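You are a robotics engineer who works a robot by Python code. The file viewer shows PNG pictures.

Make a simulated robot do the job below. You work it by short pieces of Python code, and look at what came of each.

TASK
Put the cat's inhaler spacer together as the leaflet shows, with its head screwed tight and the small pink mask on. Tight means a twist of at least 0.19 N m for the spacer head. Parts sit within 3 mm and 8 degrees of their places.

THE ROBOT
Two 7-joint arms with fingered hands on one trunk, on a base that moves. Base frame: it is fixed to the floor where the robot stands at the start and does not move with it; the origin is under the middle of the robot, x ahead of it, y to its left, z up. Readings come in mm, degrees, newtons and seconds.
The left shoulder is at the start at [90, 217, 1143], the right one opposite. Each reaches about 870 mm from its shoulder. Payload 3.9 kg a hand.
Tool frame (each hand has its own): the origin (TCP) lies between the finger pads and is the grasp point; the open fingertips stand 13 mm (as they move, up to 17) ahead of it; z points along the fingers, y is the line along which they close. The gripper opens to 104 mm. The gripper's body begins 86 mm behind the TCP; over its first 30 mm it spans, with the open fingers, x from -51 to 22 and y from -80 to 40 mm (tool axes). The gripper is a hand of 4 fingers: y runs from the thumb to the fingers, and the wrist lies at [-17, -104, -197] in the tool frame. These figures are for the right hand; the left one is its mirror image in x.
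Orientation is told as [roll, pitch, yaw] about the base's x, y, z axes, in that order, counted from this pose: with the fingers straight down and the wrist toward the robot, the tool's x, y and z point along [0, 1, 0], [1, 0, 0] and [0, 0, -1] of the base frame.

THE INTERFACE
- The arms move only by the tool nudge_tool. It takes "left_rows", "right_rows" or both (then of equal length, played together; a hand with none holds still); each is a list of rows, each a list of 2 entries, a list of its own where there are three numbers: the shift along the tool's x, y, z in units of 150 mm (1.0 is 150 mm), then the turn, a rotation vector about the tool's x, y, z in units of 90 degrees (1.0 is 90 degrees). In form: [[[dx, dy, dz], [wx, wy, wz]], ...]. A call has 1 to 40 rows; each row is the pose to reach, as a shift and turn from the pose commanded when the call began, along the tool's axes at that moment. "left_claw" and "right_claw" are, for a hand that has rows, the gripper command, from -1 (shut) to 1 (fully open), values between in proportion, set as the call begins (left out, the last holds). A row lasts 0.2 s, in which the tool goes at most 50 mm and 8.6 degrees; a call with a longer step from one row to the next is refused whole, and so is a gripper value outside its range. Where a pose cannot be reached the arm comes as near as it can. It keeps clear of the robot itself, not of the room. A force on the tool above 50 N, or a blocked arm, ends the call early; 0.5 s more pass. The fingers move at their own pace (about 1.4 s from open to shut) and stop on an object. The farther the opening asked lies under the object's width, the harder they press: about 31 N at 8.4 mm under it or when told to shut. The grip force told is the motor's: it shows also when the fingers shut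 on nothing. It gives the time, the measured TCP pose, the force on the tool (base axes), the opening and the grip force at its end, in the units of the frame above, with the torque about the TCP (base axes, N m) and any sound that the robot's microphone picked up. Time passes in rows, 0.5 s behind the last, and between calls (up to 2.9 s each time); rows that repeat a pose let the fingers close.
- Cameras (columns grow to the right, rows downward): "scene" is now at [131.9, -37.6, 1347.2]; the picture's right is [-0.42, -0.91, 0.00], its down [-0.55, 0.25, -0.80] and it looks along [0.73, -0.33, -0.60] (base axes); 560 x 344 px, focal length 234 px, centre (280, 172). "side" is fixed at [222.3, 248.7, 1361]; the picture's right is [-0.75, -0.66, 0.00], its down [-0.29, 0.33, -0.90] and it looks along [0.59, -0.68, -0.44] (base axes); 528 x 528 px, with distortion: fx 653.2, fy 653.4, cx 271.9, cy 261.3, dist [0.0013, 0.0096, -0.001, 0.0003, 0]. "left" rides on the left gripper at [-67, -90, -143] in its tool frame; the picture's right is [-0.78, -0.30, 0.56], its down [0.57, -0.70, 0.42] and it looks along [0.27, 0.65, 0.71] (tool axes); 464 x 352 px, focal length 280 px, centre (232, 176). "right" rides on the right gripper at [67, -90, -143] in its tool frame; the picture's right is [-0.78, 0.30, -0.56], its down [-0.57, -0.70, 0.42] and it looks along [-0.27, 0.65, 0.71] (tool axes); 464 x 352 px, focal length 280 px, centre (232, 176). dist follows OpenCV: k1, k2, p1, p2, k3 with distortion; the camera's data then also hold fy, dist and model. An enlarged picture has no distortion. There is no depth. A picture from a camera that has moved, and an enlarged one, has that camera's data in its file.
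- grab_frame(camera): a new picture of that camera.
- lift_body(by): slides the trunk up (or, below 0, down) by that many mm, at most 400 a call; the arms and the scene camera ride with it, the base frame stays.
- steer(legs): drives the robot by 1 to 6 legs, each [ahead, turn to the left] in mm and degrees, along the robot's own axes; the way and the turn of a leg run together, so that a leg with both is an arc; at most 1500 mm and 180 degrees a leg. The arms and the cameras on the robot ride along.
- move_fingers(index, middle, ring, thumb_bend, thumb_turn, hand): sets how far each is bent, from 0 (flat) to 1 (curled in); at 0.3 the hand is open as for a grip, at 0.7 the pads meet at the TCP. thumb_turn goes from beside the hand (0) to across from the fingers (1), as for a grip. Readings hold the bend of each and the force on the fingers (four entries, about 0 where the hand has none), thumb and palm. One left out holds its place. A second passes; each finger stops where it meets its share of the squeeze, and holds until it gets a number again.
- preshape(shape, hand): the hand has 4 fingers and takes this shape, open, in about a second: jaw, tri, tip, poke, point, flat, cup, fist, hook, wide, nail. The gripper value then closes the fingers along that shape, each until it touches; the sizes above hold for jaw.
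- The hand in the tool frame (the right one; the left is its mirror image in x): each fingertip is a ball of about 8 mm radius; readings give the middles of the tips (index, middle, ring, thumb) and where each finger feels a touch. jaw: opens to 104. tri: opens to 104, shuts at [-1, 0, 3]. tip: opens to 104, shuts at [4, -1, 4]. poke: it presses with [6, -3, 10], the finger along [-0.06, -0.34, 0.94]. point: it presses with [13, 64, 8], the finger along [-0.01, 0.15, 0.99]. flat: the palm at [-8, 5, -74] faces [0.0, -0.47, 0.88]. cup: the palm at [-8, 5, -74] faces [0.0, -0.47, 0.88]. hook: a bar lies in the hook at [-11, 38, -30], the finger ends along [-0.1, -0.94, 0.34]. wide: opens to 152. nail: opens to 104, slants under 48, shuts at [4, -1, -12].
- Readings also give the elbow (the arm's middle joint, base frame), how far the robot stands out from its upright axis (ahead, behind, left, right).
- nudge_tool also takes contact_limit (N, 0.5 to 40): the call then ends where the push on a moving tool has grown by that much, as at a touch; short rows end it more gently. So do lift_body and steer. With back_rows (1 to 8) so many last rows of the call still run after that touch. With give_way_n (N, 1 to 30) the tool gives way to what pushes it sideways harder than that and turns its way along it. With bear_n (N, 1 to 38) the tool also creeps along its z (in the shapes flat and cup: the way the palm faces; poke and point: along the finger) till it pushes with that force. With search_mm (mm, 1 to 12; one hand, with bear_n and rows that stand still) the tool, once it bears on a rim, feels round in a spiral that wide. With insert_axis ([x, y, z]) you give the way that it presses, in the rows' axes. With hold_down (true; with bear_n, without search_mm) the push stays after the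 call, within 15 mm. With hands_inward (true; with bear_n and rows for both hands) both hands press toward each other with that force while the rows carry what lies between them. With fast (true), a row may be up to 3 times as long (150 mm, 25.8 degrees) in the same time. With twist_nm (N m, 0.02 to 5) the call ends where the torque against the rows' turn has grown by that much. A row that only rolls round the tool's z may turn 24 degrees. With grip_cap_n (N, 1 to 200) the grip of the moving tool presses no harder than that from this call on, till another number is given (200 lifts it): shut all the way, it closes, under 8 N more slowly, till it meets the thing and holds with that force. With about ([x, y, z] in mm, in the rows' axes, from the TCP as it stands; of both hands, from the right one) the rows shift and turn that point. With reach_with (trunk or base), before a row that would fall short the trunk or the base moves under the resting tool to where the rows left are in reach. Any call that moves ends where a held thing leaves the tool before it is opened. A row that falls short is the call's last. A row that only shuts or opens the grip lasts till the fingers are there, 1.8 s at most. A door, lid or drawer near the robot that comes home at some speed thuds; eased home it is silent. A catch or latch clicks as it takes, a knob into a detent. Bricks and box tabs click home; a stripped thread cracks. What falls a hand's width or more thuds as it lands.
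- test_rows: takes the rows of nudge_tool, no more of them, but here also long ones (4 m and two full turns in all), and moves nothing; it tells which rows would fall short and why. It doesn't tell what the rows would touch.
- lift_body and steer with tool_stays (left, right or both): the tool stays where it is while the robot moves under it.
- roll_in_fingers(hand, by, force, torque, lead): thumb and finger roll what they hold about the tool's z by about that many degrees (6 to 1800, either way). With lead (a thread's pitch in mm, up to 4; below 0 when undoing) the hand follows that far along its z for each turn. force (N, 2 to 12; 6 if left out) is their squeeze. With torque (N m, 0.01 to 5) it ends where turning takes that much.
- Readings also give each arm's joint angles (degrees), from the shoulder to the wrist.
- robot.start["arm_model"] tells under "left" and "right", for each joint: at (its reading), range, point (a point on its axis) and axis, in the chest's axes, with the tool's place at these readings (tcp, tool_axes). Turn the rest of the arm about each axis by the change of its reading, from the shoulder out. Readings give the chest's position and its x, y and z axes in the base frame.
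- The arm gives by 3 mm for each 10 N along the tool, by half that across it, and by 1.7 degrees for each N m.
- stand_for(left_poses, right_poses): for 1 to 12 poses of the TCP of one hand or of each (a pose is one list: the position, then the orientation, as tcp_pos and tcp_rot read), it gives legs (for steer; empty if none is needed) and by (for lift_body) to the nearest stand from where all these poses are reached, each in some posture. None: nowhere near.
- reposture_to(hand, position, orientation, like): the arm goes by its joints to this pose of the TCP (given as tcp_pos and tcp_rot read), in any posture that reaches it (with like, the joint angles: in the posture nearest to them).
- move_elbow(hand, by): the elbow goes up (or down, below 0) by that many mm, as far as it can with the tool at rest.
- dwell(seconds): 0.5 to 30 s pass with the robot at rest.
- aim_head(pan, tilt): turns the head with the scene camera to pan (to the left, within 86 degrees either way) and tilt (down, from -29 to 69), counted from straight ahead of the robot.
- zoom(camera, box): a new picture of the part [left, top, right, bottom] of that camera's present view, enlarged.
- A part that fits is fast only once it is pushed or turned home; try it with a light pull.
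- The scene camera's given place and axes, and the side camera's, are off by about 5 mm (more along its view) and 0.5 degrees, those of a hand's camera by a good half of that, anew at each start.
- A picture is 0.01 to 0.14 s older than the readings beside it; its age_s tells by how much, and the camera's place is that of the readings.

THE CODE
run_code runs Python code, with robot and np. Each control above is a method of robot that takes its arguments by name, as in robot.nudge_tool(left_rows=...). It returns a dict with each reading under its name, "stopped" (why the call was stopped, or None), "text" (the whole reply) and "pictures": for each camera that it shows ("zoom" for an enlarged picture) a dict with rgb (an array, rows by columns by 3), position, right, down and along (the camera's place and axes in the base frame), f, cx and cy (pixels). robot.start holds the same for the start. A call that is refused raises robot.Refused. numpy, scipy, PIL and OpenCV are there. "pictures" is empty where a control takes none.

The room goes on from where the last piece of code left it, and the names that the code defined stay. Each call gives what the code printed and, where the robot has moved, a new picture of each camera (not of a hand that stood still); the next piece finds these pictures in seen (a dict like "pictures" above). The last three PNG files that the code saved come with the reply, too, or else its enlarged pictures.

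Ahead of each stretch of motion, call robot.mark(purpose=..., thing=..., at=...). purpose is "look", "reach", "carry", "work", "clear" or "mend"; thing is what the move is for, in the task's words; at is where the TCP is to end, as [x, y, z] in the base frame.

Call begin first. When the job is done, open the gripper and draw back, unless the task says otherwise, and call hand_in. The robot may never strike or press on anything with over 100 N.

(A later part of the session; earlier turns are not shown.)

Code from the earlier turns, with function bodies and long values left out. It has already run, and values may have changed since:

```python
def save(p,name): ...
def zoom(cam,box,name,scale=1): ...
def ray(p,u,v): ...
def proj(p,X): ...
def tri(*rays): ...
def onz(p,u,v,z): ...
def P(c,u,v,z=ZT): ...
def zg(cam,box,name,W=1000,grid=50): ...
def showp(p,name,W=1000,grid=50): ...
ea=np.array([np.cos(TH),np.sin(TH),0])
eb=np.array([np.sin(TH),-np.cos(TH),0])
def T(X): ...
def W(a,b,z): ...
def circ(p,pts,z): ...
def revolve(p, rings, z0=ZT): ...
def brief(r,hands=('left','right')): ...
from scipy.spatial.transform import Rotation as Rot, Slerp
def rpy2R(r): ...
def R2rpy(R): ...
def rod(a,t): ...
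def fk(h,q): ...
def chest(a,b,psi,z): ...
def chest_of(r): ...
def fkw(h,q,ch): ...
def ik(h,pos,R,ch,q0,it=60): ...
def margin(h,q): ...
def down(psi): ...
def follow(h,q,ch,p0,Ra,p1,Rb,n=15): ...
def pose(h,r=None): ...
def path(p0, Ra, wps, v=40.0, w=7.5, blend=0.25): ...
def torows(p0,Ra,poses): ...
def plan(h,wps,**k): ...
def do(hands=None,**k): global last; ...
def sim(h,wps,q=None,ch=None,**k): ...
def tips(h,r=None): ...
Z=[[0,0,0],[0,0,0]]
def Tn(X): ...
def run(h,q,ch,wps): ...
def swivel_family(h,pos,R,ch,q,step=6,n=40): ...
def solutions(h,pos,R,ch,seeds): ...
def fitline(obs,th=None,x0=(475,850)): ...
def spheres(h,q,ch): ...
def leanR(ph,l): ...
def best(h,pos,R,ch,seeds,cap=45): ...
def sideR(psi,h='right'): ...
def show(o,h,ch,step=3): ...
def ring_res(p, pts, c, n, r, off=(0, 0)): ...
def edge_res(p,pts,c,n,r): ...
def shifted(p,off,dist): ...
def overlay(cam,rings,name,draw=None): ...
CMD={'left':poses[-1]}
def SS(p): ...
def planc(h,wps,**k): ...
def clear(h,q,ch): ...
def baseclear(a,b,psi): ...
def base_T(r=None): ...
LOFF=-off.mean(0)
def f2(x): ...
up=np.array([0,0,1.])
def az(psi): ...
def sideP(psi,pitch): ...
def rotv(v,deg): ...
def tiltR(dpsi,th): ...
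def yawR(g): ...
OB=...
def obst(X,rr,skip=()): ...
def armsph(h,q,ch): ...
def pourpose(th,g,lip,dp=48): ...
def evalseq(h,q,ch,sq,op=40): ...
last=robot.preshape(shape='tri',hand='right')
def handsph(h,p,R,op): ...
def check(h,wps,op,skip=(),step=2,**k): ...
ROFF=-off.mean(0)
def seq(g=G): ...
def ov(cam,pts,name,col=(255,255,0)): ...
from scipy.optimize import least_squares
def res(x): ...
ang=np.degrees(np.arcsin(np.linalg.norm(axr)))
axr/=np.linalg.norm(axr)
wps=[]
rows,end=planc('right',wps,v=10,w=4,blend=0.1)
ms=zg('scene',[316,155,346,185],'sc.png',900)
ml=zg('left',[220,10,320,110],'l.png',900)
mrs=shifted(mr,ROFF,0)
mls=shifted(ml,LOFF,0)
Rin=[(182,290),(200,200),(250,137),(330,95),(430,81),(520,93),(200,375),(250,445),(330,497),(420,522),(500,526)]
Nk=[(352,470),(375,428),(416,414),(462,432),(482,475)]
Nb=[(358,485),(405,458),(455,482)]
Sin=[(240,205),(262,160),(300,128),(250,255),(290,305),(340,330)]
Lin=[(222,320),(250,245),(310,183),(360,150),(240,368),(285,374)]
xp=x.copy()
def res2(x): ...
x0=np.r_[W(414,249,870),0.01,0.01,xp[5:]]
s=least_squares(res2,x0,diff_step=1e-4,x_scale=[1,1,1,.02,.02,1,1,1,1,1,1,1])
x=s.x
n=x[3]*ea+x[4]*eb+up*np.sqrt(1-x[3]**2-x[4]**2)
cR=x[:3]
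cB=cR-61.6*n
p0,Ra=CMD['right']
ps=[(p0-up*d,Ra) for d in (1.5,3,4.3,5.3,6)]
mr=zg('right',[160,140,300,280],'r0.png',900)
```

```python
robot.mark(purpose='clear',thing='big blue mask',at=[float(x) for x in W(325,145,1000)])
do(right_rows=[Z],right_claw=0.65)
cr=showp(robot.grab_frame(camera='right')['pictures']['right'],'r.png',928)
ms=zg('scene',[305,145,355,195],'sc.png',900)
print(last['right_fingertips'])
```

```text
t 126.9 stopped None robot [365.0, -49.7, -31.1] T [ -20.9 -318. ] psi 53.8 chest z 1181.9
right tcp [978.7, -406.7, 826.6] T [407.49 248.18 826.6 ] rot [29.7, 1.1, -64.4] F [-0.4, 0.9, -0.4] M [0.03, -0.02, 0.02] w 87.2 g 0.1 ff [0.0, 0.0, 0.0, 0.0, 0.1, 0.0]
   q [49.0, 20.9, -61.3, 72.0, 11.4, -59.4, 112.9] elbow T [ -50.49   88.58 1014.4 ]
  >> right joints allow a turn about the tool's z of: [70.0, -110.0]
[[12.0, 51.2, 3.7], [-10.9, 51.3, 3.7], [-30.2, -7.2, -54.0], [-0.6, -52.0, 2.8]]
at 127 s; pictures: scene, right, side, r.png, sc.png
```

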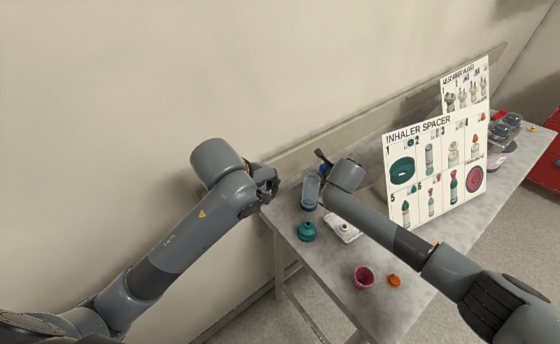

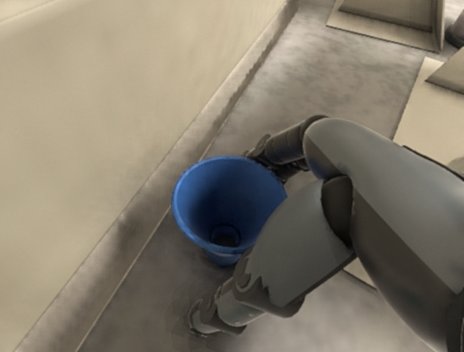

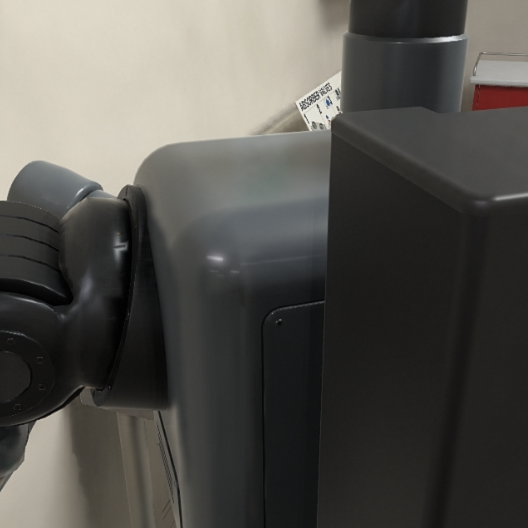

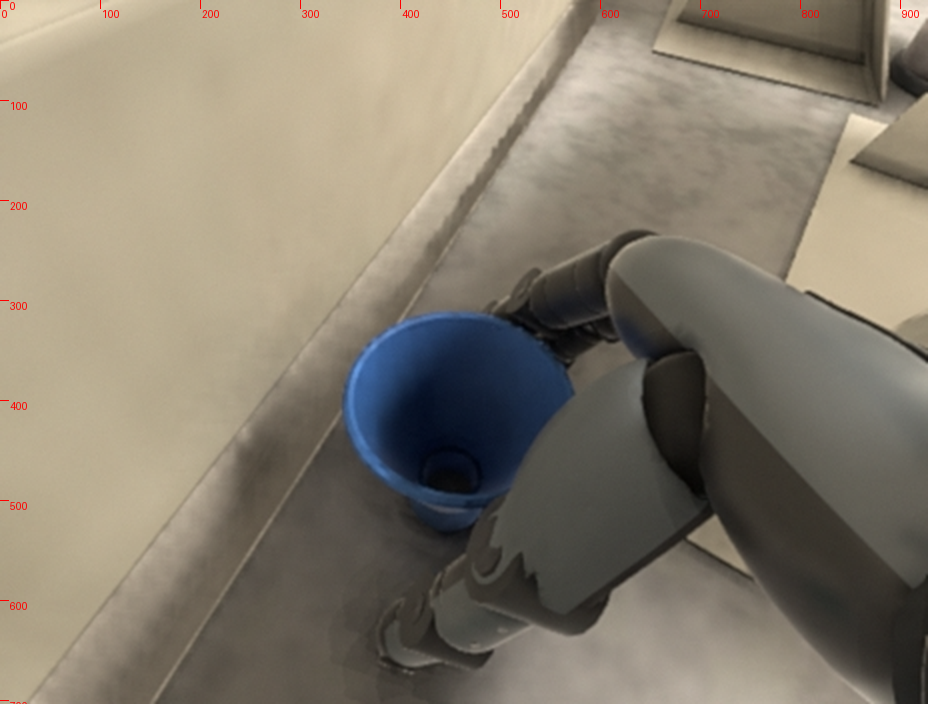

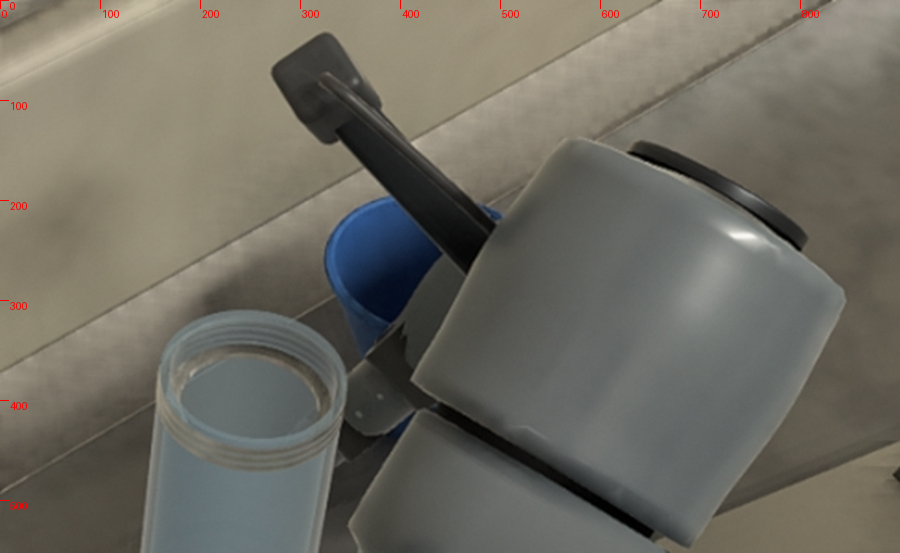

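```python
SEAT=W(249.3,150.2,801)
OB['blue']=(np.array([415.,250.]),34,863)
ch=chest_of(last)
sites={'seat':W(249.3,150,808),'tube':W(380,132,925),'tubehi':W(380,132,1000),'orange':W(76,134,810),'head':W(308,55,822),'pink':W(124,62,813)}
qR=np.array(last['right_joint angles']); qL=np.array(last['left_joint angles'])
for h,q0 in (('right',qR),('left',qL)):
  for nm,P in sites.items():
    s=''
    for psi in (-20,0,20,40,60,80,100):
        o=sim(h,[(W(300,100,1000),down(psi if h=='right' else 66)),(P+up*80,down(psi)),(P,down(psi))],v=60,w=12)
        q,e,pts=o[-1]
        p_,R_,_=fkw(h,q,ch); d=obst(*handsph(h,p_,R_,40),skip=(nm[:4] if nm.startswith('tube') else nm,)); d2=obst(*armsph(h,q,ch))
        d.pop('table'); d.pop('tray'); d2.pop('table')
        k=min(d,key=d.get); k2=min(d2,key=d2.get)
        s+=f' |{psi}: m{margin(h,q):.0f} e{e:.2f} {k}{d[k]} {k2}{d2[k2]}'
    print(h,nm,s)
```

```text
right seat  |-20: m40 e0.00 leaf22 leaf41 |0: m34 e0.00 leaf42 leaf69 |20: m31 e0.00 tube50 leaf95 |40: m31 e0.00 leaf54 pink104 |60: m33 e0.00 leaf52 pink106 |80: m21 e0.00 head43 pink104 |100: m17 e0.00 head30 tube101
right tube  |-20: m55 e0.00 leaf37 leaf41 |0: m47 e0.00 wall39 leaf71 |20: m44 e0.00 wall38 leaf105 |40: m40 e0.00 wall42 leaf134 |60: m26 e0.00 wall51 wall123 |80: m13 e0.00 wall38 wall91 |100: m11 e0.00 wall4 wall55
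right tubehi  |-20: m53 e0.00 wall53 leaf98 |0: m45 e0.00 wall54 leaf119 |20: m42 e0.00 wall53 leaf144 |40: m33 e0.00 wall57 wall147 |60: m19 e0.00 wall65 wall123 |80: m9 e0.00 wall38 wall91 |100: m8 e0.00 wall4 wall55
right orange  |-20: m15 e0.00 pink12 orange148 |0: m11 e0.00 pink25 orange147 |20: m9 e0.00 pink40 orange147 |40: m8 e0.00 pink51 pink143 |60: m8 e0.00 pink42 pink129 |80: m8 e0.00 pink26 pink117 |100: m9 e0.00 pink13 pink108
right head  |-20: m35 e0.00 tube26 leaf96 |0: m32 e0.00 tube26 pink125 |20: m31 e0.00 tube25 pink122 |40: m32 e0.00 tube23 pink121 |60: m25 e0.00 tube23 pink119 |80: m13 e0.00 tube26 pink121 |100: m11 e0.00 tube38 wall123
right pink  |-20: m9 e0.00 orange33 pink127 |0: m6 e0.00 orange33 pink127 |20: m5 e0.00 orange31 pink127 |40: m5 e0.00 orange30 pink127 |60: m7 e0.00 orange26 pink127 |80: m8 e0.00 orange25 pink127 |100: m10 e0.00 orange16 pink127
left seat  |-20: m1 e0.00 leaf18 leaf67 |0: m6 e0.00 head33 pink91 |20: m14 e0.00 head35 pink96 |40: m24 e0.00 head39 pink104 |60: m33 e0.00 head40 head104 |80: m37 e0.00 head43 wall90 |100: m40 e0.00 head30 tube76
left tube  |-20: m1 e0.00 leaf19 leaf68 |0: m6 e0.00 leaf38 leaf102 |20: m7 e0.00 wall38 wall90 |40: m17 e0.00 wall42 wall68 |60: m25 e0.00 wall43 wall55 |80: m31 e0.00 wall45 wall44 |100: m33 e0.00 wall18 wall22
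left tubehi  |-20: m1 e0.08 wall21 leaf118 |0: m1 e0.00 wall54 leaf142 |20: m5 e0.00 wall53 wall-12 |40: m7 e0.00 wall57 wall62 |60: m15 e0.00 wall55 wall49 |80: m21 e0.00 wall54 wall40 |100: m23 e0.00 wall18 wall22
left orange  |-20: m4 e0.00 pink13 pink140 |0: m1 e0.04 pink17 pink114 |20: m1 e0.00 pink13 pink114 |40: m12 e0.00 pink17 pink110 |60: m20 e0.00 pink18 pink107 |80: m25 e0.00 pink24 pink104 |100: m29 e0.00 pink13 pink103
left head  |-20: m1 e0.00 tube48 pink113 |0: m9 e0.00 tube34 pink121 |20: m10 e0.00 tube24 wall120 |40: m22 e0.00 tube23 wall100 |60: m28 e0.00 tube23 wall87 |80: m26 e0.00 tube27 wall77 |100: m27 e0.00 tube25 wall64
left pink  |-20: m1 e0.13 orange40 pink67 |0: m1 e0.02 orange45 pink114 |20: m8 e0.00 orange57 pink124 |40: m10 e0.00 orange50 pink126 |60: m21 e0.00 orange38 pink127 |80: m30 e0.00 orange24 wall110 |100: m27 e0.00 orange15 wall97
at 127 s; pictures: none, as the robot has not moved
```

```python
p0,Ra=CMD['right']
wps=[(p0-Ra[:,2]*45,Ra),(W(372,243,930),Ra),(W(310,185,955),down(15)),(W(250,150,885),down(30))]
check('right',wps,88,v=35,w=7.5,blend=0.2,step=1)
print(R2rpy(Ra),R2rpy(down(15)), Rot.from_matrix(down(15)@Ra.T).magnitude()*57.3)
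```

```text
[402. 250. 834.] m 45 e 0.0 {'tube': 21, 'blue': 9, 'table': 15} arm {}
[391. 251. 856.] m 48 e 0.0 {'tube': 21, 'blue': 10, 'leaf': 42, 'table': 38} arm {}
[381. 249. 888.] m 47 e 0.0 {'tube': 20, 'blue': 24, 'leaf': 32} arm {}
[374. 244. 917.] m 43 e 0.0 {'tube': 21, 'leaf': 26} arm {}
[368. 239. 931.] m 43 e 0.0 {'tube': 23, 'leaf': 18} arm {}
[362. 234. 934.] m 45 e 0.0 {'tube': 24, 'leaf': 13} arm {}
[356. 228. 936.] m 45 e 0.0 {'tube': 28, 'leaf': 10} arm {}
[351. 223. 939.] m 43 e 0.0 {'tube': 34, 'leaf': 8} arm {}
[345. 218. 941.] m 41 e 0.0 {'tube': 42, 'leaf': 8} arm {}
[339. 212. 943.] m 40 e 0.0 {'leaf': 7} arm {}
[333. 207. 946.] m 39 e 0.0 {'leaf': 8} arm {}
[328. 202. 948.] m 38 e 0.0 {'leaf': 11} arm {}
[322. 196. 950.] m 37 e 0.0 {'leaf': 16} arm {}
[316. 191. 952.] m 36 e 0.0 {'tube': 42, 'leaf': 23} arm {}
[307. 184. 950.] m 35 e 0.0 {'tube': 32, 'leaf': 30} arm {}
[291. 174. 933.] m 31 e 0.0 {'tube': 26, 'leaf': 35} arm {}
[270. 162. 909.] m 26 e 0.0 {'tube': 31, 'leaf': 43} arm {}
[255. 153. 891.] m 24 e 0.0 {'tube': 42} arm {}
[250. 150. 885.] m 23 e 0.0 {} arm {}
[250. 150. 885.] m 23 e 0.0 {} arm {}
[ 29.98   1.18 -64.62] [0.  0.  7.7] 77.79727664437875
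at 127 s; pictures: none, as the robot has not moved
```

```python
def mid(Ra,Rb,f): return Slerp([0,1],Rot.from_matrix([Ra,Rb]))(f).as_matrix()
Rs_=down(30)
wps=[(p0-Ra[:,2]*40,Ra),(W(385,243,945),mid(Ra,Rs_,0.05)),(W(345,175,975),mid(Ra,Rs_,0.45)),(W(275,140,950),mid(Ra,Rs_,0.9)),(W(250,148,885),Rs_)]
check('right',wps,88,v=40,w=8,blend=0.2,step=1)
```

```text
[402. 250. 835.] m 45 e 0.0 {'tube': 21, 'blue': 9, 'table': 17} arm {}
[392. 250. 862.] m 48 e 0.0 {'tube': 21, 'blue': 10, 'leaf': 42, 'table': 43} arm {}
[387. 248. 899.] m 46 e 0.0 {'tube': 19, 'blue': 29, 'leaf': 32} arm {}
[384. 241. 934.] m 42 e 0.0 {'tube': 22, 'leaf': 29} arm {}
[375. 226. 952.] m 40 e 0.0 {'tube': 24, 'leaf': 19} arm {}
[363. 206. 962.] m 39 e 0.0 {'tube': 29, 'leaf': 22} arm {}
[350. 186. 970.] m 37 e 0.0 {'tube': 41, 'leaf': 29} arm {}
[335. 171. 971.] m 33 e 0.0 {'leaf': 35} arm {}
[316. 161. 965.] m 29 e 0.0 {'leaf': 40} arm {}
[298. 151. 958.] m 25 e 0.0 {'tube': 41} arm {}
[279. 144. 947.] m 22 e 0.0 {'tube': 35} arm {}
[264. 144. 921.] m 22 e 0.0 {'tube': 35} arm {}
[253. 147. 894.] m 22 e 0.0 {'tube': 42} arm {}
[250. 148. 885.] m 23 e 0.0 {} arm {}
[250. 148. 885.] m 23 e 0.0 {} arm {}
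at 127 s; pictures: none, as the robot has not moved
```

```python
robot.mark(purpose='reach',thing='white valve seat',at=[float(x) for x in W(249.3,150,810)])
rows,end=planc('right',wps,v=40,w=8,blend=0.2)
do(right_rows=rows); CMD['right']=end
last=robot.preshape(shape='nail',hand='right'); print(last['text'])
ms=zg('scene',[285,140,378,250],'sc.png',900)
cr=showp(robot.grab_frame(camera='right')['pictures']['right'],'r.png',928)
cl=showp(robot.grab_frame(camera='left')['pictures']['left'],'l.png',928)
```

```text
t 130.1 stopped None robot [365.0, -49.7, -31.1] T [ -20.9 -318. ] psi 53.8 chest z 1182.1
right tcp [794.4, -374.1, 886.6] T [250.05 146.98 886.6 ] rot [-0.6, 0.0, -7.1] F [0.5, 0.2, 0.5] M [0.01, -0.01, 0.01] w 87.2 g 0.1 ff [0.0, 0.1, 0.0, 0.1, 0.0, 0.0]
   q [45.9, 54.7, -63.3, 121.5, 34.0, -64.6, 55.8] elbow T [-198.28  138.95 1079.2 ]
  >> right joints allow a turn about the tool's z of: [110.0, -220.0]
t: 131.0
left_tcp_pos: [852.4, -156.8, 938.5]
left_tcp_rot: [-0.1, -0.3, -43.4]
left_wrist_force: [-0.5, 0.6, 0.9]
left_wrist_torque: [-0.03, 0.02, 0.02]
left_gripper_width: 44.1
left_gripper_force: 0.0
left_shape: tri
left_bend: [0.52, 0.52, 0.95, 0.53, 1.0]
left_finger forces: [0.1, 0.0, 0.0, 0.1, 0.0, 0.0]
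left_fingertips: [[-9.9, 30.8, 4.1], [10.8, 30.9, 4.2], [29.7, -7.1, -53.6], [0.0, -31.7, 3.5]]
left_joint angles: [8.2, 29.0, -21.7, 137.5, 17.5, -95.2, 28.5]
left_elbow: [668.0, 181.0, 930.5]
right_tcp_pos: [794.5, -373.9, 886.9]
right_tcp_rot: [-0.6, 0.0, -7.1]
right_wrist_force: [0.2, -0.5, 0.3]
right_wrist_torque: [0.04, 0.0, -0.01]
right_gripper_width: 95.3
right_gripper_force: 0.1
right_shape: nail
right_bend: [0.31, 0.9, 0.95, 0.36, 0.98]
right_finger forces: [0.0, 0.0, 0.1, 0.0, 0.0, 0.0]
right_fingertips: [[12.4, 56.6, 3.4], [-11.2, -3.1, -40.5], [-30.2, -7.2, -54.0], [0.2, -60.3, 0.4]]
right_joint angles: [46.0, 54.6, -63.3, 121.5, 34.1, -64.7, 55.9]
right_elbow: [380.2, -541.6, 1079.5]
trunk travel left (down, up): [-634.0, 306.0]
robot x, y, heading: [365.0, -49.7, -31.1]
stands out: [599.0, 241.0, 425.0, 483.0]
chest position: [362.8, -46.7, 1182.1]
chest axes: [[0.8558, -0.5174, -0.0001], [0.5174, 0.8558, 0.0], [0.0001, -0.0001, 1.0]]
head pan, tilt: [14.9, 44.0]
at 132 s; pictures: scene, right, side, sc.png, r.png, l.png
```

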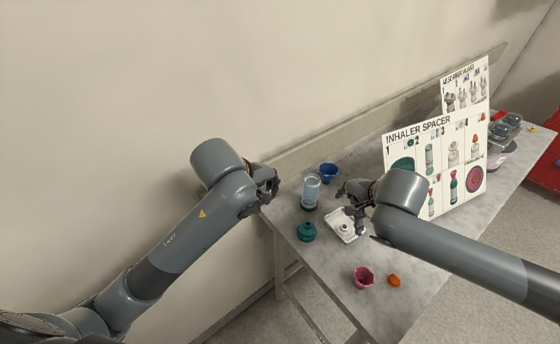

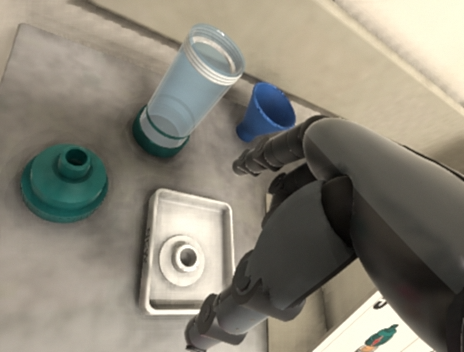

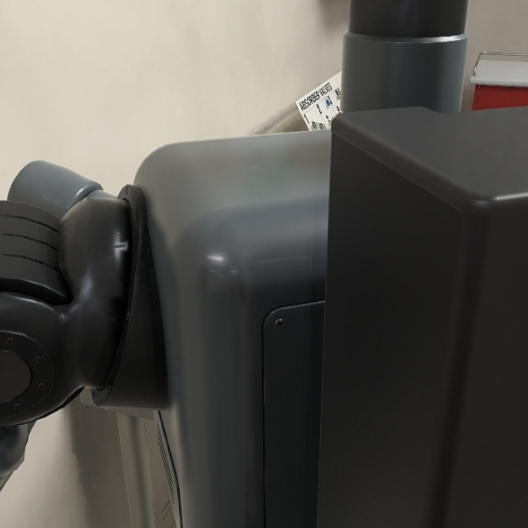

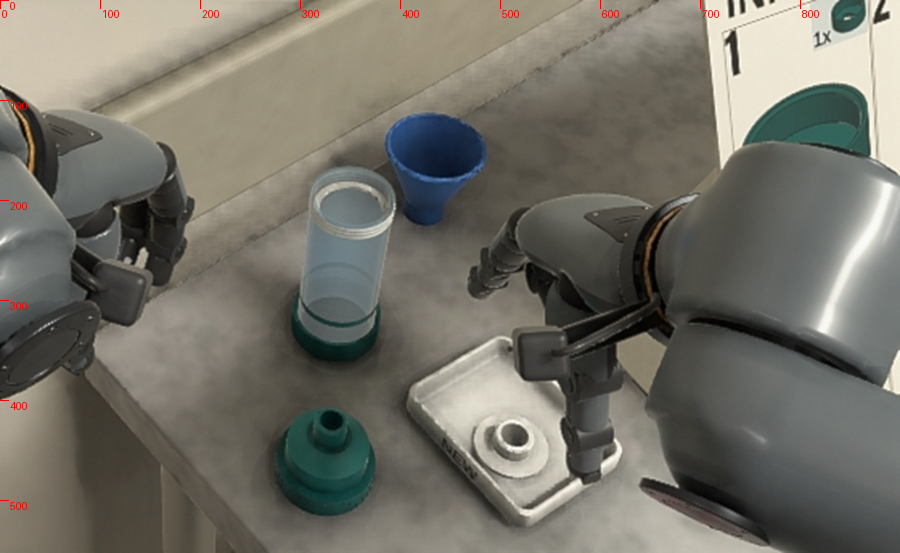

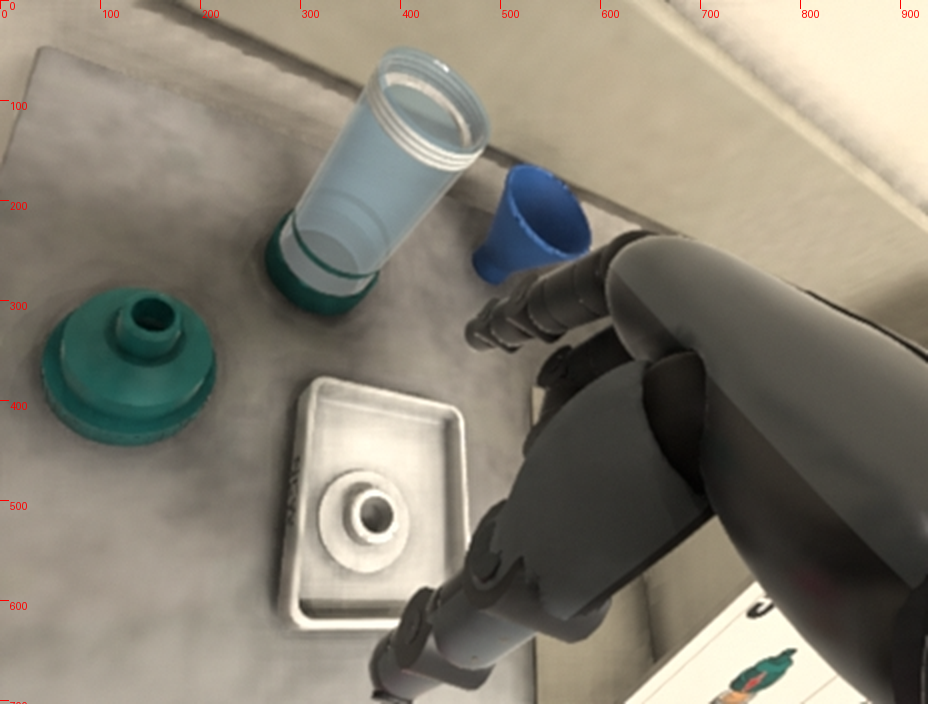

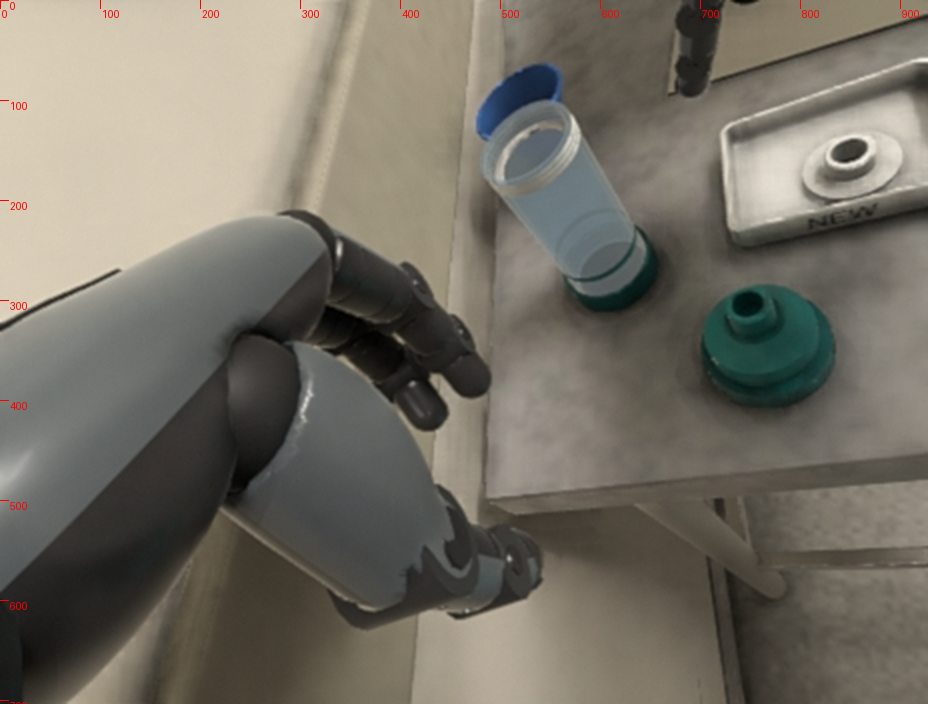

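```python
zA=zg('right',[150,228,214,292],'zA.png',768)
p0,Ra=CMD['right']
pT=W(249.3,150.2,828)-Rs_[:,0]*4.5
rows,end=planc('right',[(pT,Rs_)],v=12,w=5)
do(right_rows=rows,right_claw=2*32/104-1); CMD['right']=end
print(last['right_fingertips'],last['right_bend'])
zB=zg('right',[160,160,290,290],'zB.png',900)
zL=zg('left',[370,10,464,110],'zL.png',900)
```

```text
t 136.3 stopped None robot [365.0, -49.7, -31.1] T [ -20.9 -318. ] psi 53.8 chest z 1181.7
right tcp [791.9, -382.6, 830.1] T [244.46 153.86 830.1 ] rot [-0.6, 0.0, -7.1] F [-0.8, -0.6, -0.3] M [0.01, -0.03, 0.01] w 32.2 g 0.0 ff [0.1, 0.1, 0.0, 0.1, 0.1, 0.1]
   q [42.1, 52.8, -67.0, 116.0, 27.9, -58.5, 56.3] elbow T [-201.65  131.46 1057.4 ]
  >> right joints allow a turn about the tool's z of: [80.0, -210.0]
[[9.1, 21.1, -12.7], [-11.5, -2.9, -46.3], [-30.4, -7.2, -55.7], [1.3, -25.2, -13.2]] [0.71, 0.93, 0.95, 0.5, 1.0]
at 136 s; pictures: scene, right, side, zA.png, zB.png, zL.png
```

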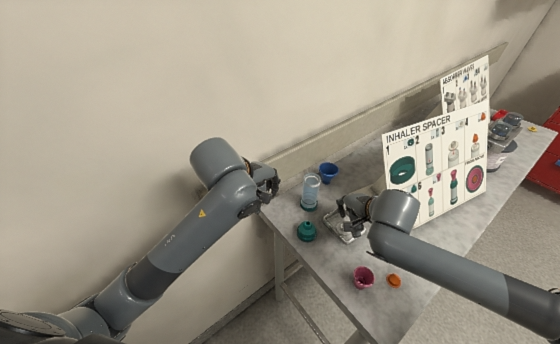

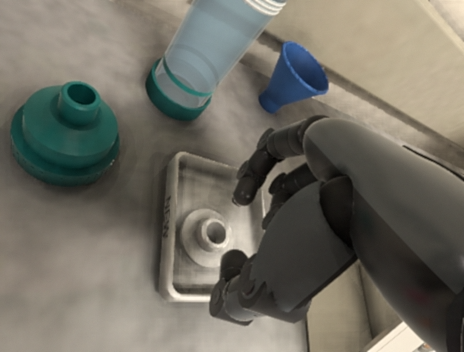

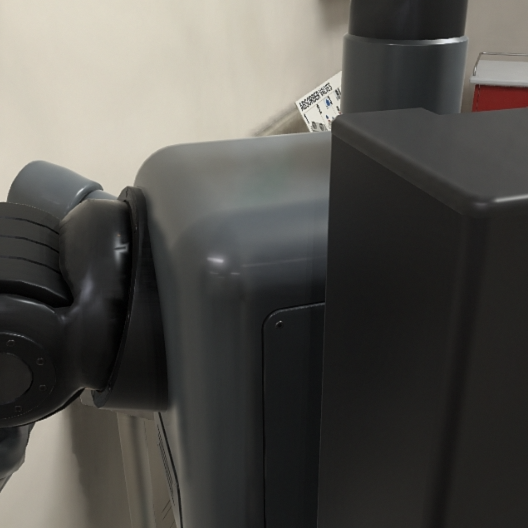

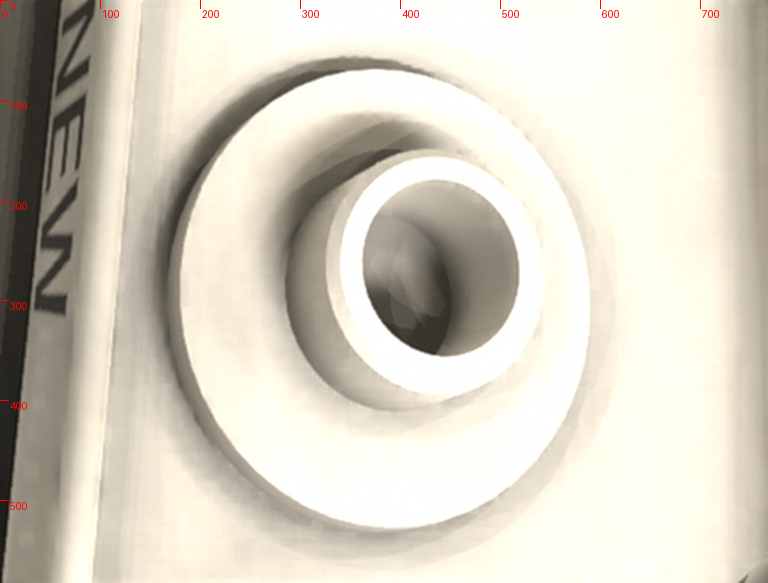

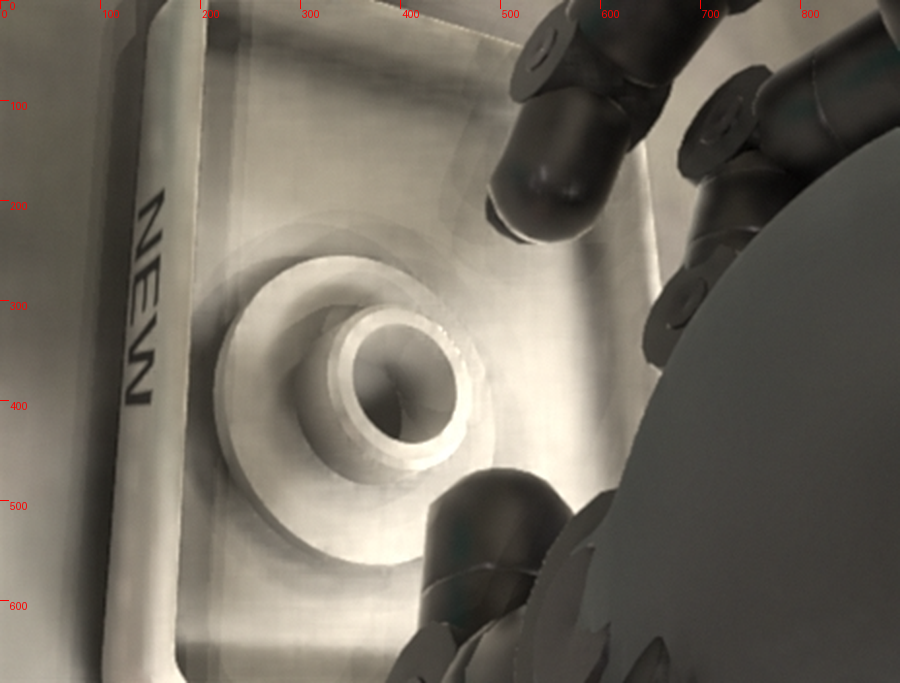

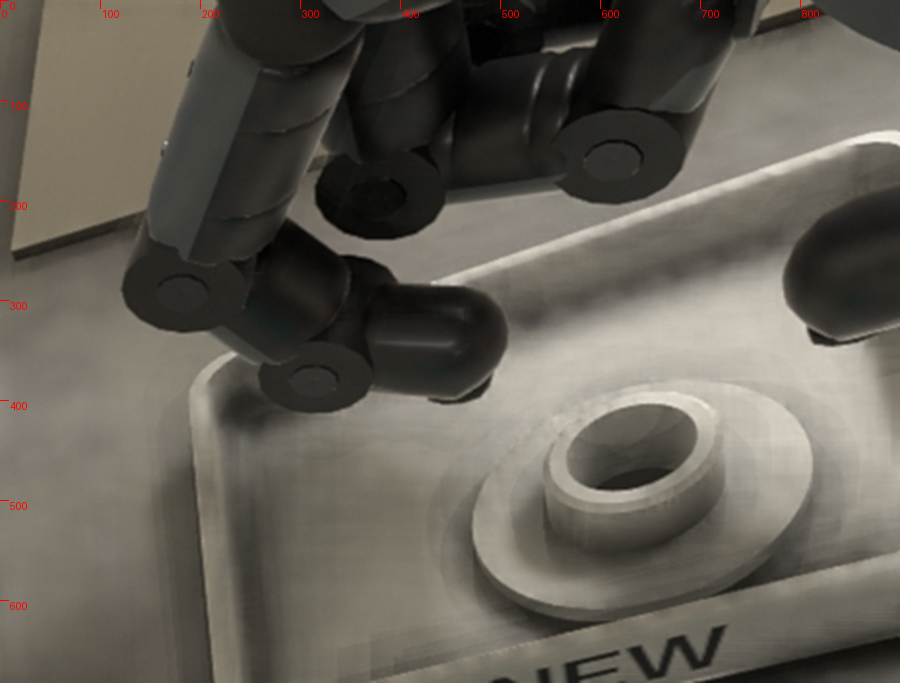

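```python
zAs=shifted(zA,ROFF,0); zBs=shifted(zB,ROFF,0); zLs=shifted(zL,LOFF,0)
dA=[(380,69),(480,100),(560,188),(590,300),(560,425),(480,505),(390,528),(290,500),(210,410),(180,290),(205,180),(280,98)]
hA=[(435,180),(495,207),(519,270),(500,330),(445,356),(385,328),(362,262),(382,203)]
dB=[(345,257),(410,277),(222,385),(240,315),(285,270),(240,470),(300,540),(380,565),(495,420)]
hB=[(397,323),(440,345),(457,392),(440,432),(410,443),(368,420),(352,375),(366,335)]
dL=[(473,530),(500,470),(812,462),(795,420),(740,388),(780,530),(700,585),(600,608),(520,593),(485,565)]
hL=[(567,462),(590,423),(650,404),(697,435),(675,472),(615,490)]
for nm,cam,d_,h_ in (('A',zAs,dA,hA),('B',zBs,dB,hB),('L',zLs,dL,hL)):
    for z in (803,804,805):
        c_,r_,e_=circ(cam,d_,z)
        best=min([(np.linalg.norm(circ(cam,h_,z+hh)[0]-c_),hh) for hh in np.arange(8,13,0.1)])
        print(nm,z,T(np.r_[c_,z]).round(1),round(2*r_,2),round(e_,2),'spigot h',np.round(best,2))
tp=tips('right')
for cam,nm in ((zBs,'B'),(zLs,'L')):
    print(nm,[proj(cam,tp[i]).round() for i in (0,3)], 'px/mm',cam['f']/((tp[0]-cam['position'])@cam['along']))
print(T(tp[0]),T(tp[3]))
```

```text
A 803 [251.3 148.  803. ] 42.06 0.15 spigot h [ 0.1 10. ]
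A 804 [251.1 147.5 804. ] 41.87 0.15 spigot h [0.1 9.9]
A 805 [250.9 147.  805. ] 41.69 0.15 spigot h [0.1 9.9]
B 803 [251.7 148.2 803. ] 41.9 0.19 spigot h [ 0.17 10.3 ]
B 804 [251.4 147.5 804. ] 41.65 0.19 spigot h [ 0.17 10.3 ]
B 805 [251.1 146.9 805. ] 41.4 0.19 spigot h [ 0.16 10.2 ]
L 803 [246.5 149.1 803. ] 42.14 0.59 spigot h [ 0.05 10.4 ]
L 804 [246.6 148.3 804. ] 41.99 0.59 spigot h [ 0.05 10.4 ]
L 805 [246.8 147.4 805. ] 41.84 0.59 spigot h [ 0.06 10.3 ]
B [array([575., 194.]), array([520., 570.])] px/mm 8.160210527661688
L [array([433., 335.]), array([846., 262.])] px/mm 6.882391130016437
[267.36 156.33 842.7 ] [223.31 140.09 843.29]
at 136 s; pictures: none, as the robot has not moved
```

```python
RO2=(-0.4,-0.7); LO2=(-2.1,1.0)
for nm,cam,d_,h_ in (('A',shifted(zA,RO2,0),dA,hA),('B',shifted(zB,RO2,0),dB,hB),('L',shifted(zL,LO2,0),dL,hL)):
    for z in (803,804,805,806):
        c_,r_,e_=circ(cam,d_,z)
        print(nm,z,T(np.r_[c_,z]).round(1),round(2*r_,2))
p,R=pose('right'); print(T(p),T(CMD['right'][0]), T(R[:,0]+p)-T(p))
```

```text
A 803 [249.1 151.2 803. ] 42.21
A 804 [248.9 150.7 804. ] 42.02
A 805 [248.7 150.2 805. ] 41.84
A 806 [248.5 149.7 806. ] 41.65
B 803 [249.6 151.5 803. ] 42.1
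B 804 [249.3 150.8 804. ] 41.85
B 805 [249.  150.2 805. ] 41.6
B 806 [248.7 149.6 806. ] 41.35
L 803 [246.9 151.6 803. ] 42.35
L 804 [247.  150.7 804. ] 42.2
L 805 [247.2 149.9 805. ] 42.05
L 806 [247.4 149.  806. ] 41.89
[244.46 153.86 830.1 ] [247.05 154.1  828.  ] [ 0.5  -0.87 -0.01]
at 136 s; pictures: none, as the robot has not moved
```

```python
p0,Ra=CMD['right']
d=ea*3.1+eb*2.6
ps=[(p0+d*f-up*dz,Ra) for f,dz in ((0.4,3),(0.8,8),(1,13),(1,17),(1,20))]
do(right_rows=torows(p0,Ra,ps),right_claw=2*28/104-1,contact_limit=3); CMD['right']=ps[-1] if not last['stopped'] else pose('right')
print(last['right_fingertips'],last['right_bend'])
zB=zg('right',[170,160,290,290],'zB.png',900)
zL=zg('left',[380,30,464,110],'zL.png',900)
zS=zg('scene',[325,205,365,245],'zS.png',800)
```

```text
t 137.7 stopped None robot [365.0, -49.7, -31.1] T [ -20.9 -318. ] psi 53.8 chest z 1181.7
right tcp [796.8, -383.5, 809.9] T [248.64 156.58 809.9 ] rot [-0.5, 0.0, -7.3] F [1.1, -0.6, 0.1] M [-0.01, 0.02, 0.01] w 28.3 g 0.0 ff [0.0, 0.1, 0.1, 0.0, 0.2, 0.0]
   q [41.0, 50.9, -68.0, 112.5, 26.0, -56.4, 56.0] elbow T [-198.14  129.79 1048.  ]
  >> right joints allow a turn about the tool's z of: [120.0, -210.0]
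[[8.7, 20.6, -12.3], [-10.7, -3.3, -45.6], [-30.0, -7.2, -54.2], [0.9, -22.7, -12.8]] [0.71, 0.93, 0.95, 0.5, 1.0]
at 138 s; pictures: scene, right, side, zB.png, zL.png, zS.png
```

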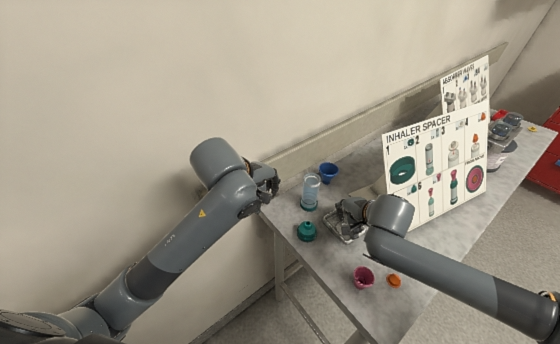

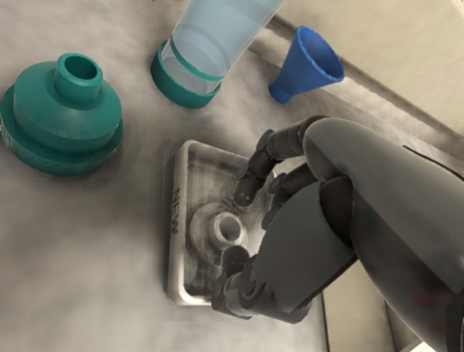

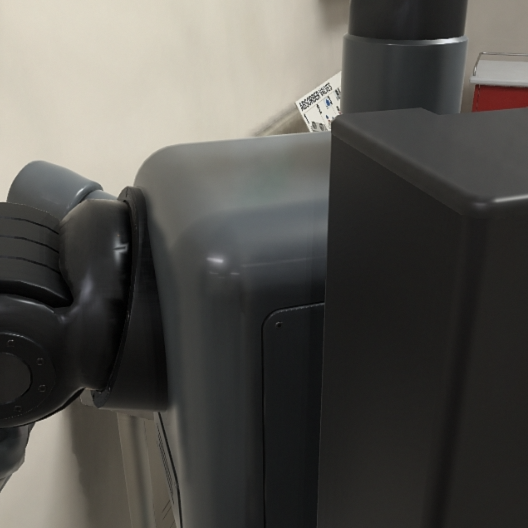

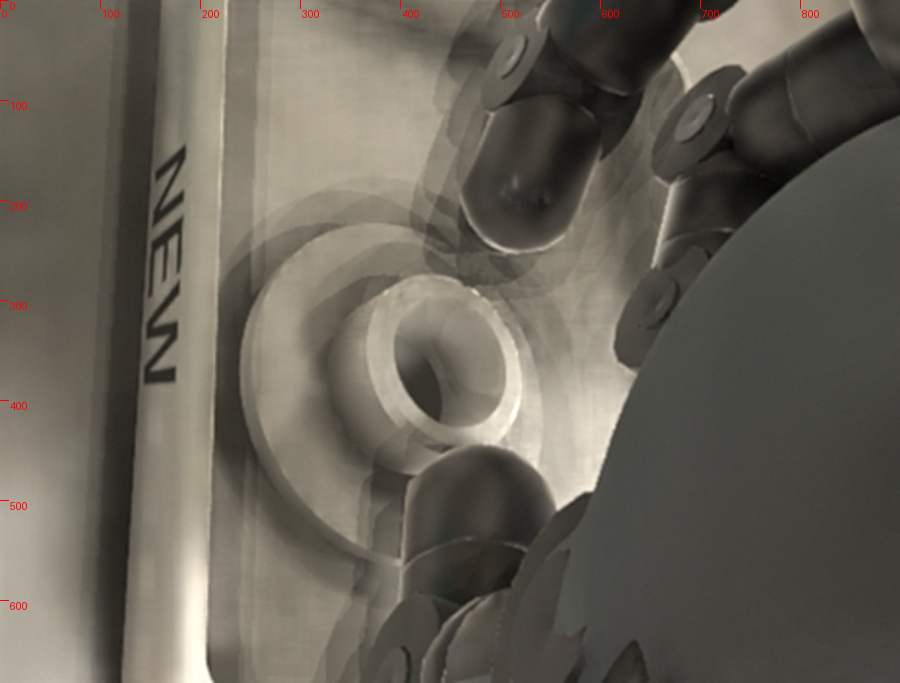

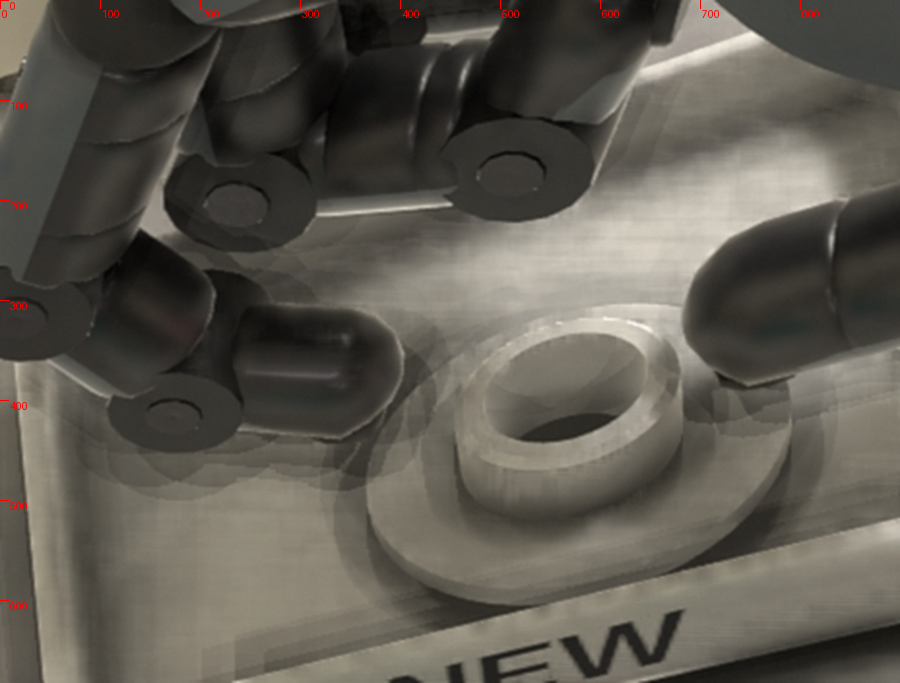

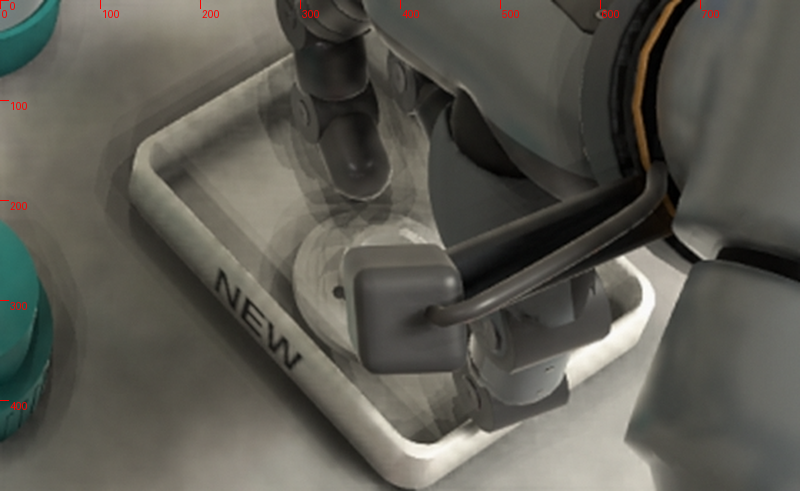

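```python
def tipoff(cam,obs,h='right',idx=(0,3)):
    tp=tips(h); o=[]
    for i,q in zip(idx,obs):
        sc=((tp[i]-cam['position'])@cam['along'])/cam['f']; o.append((proj(cam,tp[i])-np.array(q))*sc)
    return np.mean(o,0),o
oB,l=tipoff(zB,[(522,192),(480,522)]); print(oB,l)
oL,l=tipoff(zL,[(340,368),(748,313)]); print(oL,l)
hB=[(395,345),(410,305),(480,315),(505,375),(495,415),(465,427),(420,402)]
hL=[(485,405),(510,362),(590,333),(645,365),(620,408),(535,442)]
cb,cl_=shifted(zB,oB,0),shifted(zL,oL,0)
s=least_squares(lambda x: ring_res(cb,hB,x[:3],up,x[3])+ring_res(cl_,hL,x[:3],up,x[3]),np.r_[W(249,151,814),7.9],diff_step=1e-4)
print(T(s.x[:3]),s.x[3],np.abs(s.fun).max())
tp=tips('right'); m=(tp[0]+tp[3])/2; p,R=pose('right')
print(T(m),'seat top - mid in tool',R.T@(s.x[:3]-m))
for z in (813,814,815): print(z,T(np.r_[circ(cb,hB,z)[0],z]),T(np.r_[circ(cl_,hL,z)[0],z]))
```

```text
[-2.36 -2.1 ] [array([-1.79, -3.08]), array([-2.93, -1.12])]
[-3.15  1.56] [array([-5.53,  2.34]), array([-0.76,  0.77])]
[248.81 146.27 819.73] 7.620052902477962 0.592303862675462
[250.18 151.8  822.41] seat top - mid in tool [ 4.13 -3.95  2.64]
813 [251.05 151.35 813.  ] [247.79 151.99 813.  ]
814 [250.73 150.62 814.  ] [247.95 151.1  814.  ]
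815 [250.4  149.89 815.  ] [248.11 150.22 815.  ]
at 138 s; pictures: none, as the robot has not moved
```

```python
p0,Ra=CMD['right']
d=-ea*0.8-eb*0.7
ps=[(p0+d*f-up*dz,Ra) for f,dz in ((0.6,2),(1,4),(1,6),(1,7.5),(1,9),(1,10.5),(1,12),(1,13))]
do(right_rows=torows(p0,Ra,ps),contact_limit=2.5)
print(last['right_fingertips'],last['right_touch'])
zB=zg('right',[170,160,290,290],'zB.png',900)
zL=zg('left',[380,30,464,110],'zL.png',900)
```

```text
t 138.8 stopped stopped in row 3 (right hand): the force on the tool changed by as much as was asked; the commanded pose now lies on the row's line, as far along as the tool got robot [365.0, -49.7, -31.1] T [ -20.9 -318. ] psi 53.8 chest z 1181.7
right tcp [797.1, -382.4, 809.1] T [249.34 155.68 809.1 ] rot [-0.4, 0.0, -7.1] F [-0.1, -0.4, 1.9] M [-0.02, 0.04, 0.01] w 27.9 g 0.0 ff [0.1, 0.0, 0.0, 0.1, 0.8, 0.1]
   q [41.0, 50.7, -68.0, 112.4, 25.8, -56.4, 56.0] elbow T [-196.75  126.47 1047.3 ]
  >> right joints allow a turn about the tool's z of: [120.0, -210.0]
  >> stopped in row 3 (right hand): the force on the tool changed by as much as was asked; the commanded pose now lies on the row's line, as far along as the tool got
[[8.7, 20.6, -12.3], [-10.7, -3.3, -45.6], [-30.0, -7.2, -54.2], [0.6, -22.8, -13.3]] [None, None, None, [-3.5, -41.5, -10.1]]
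at 139 s; pictures: scene, side, zB.png, zL.png
```

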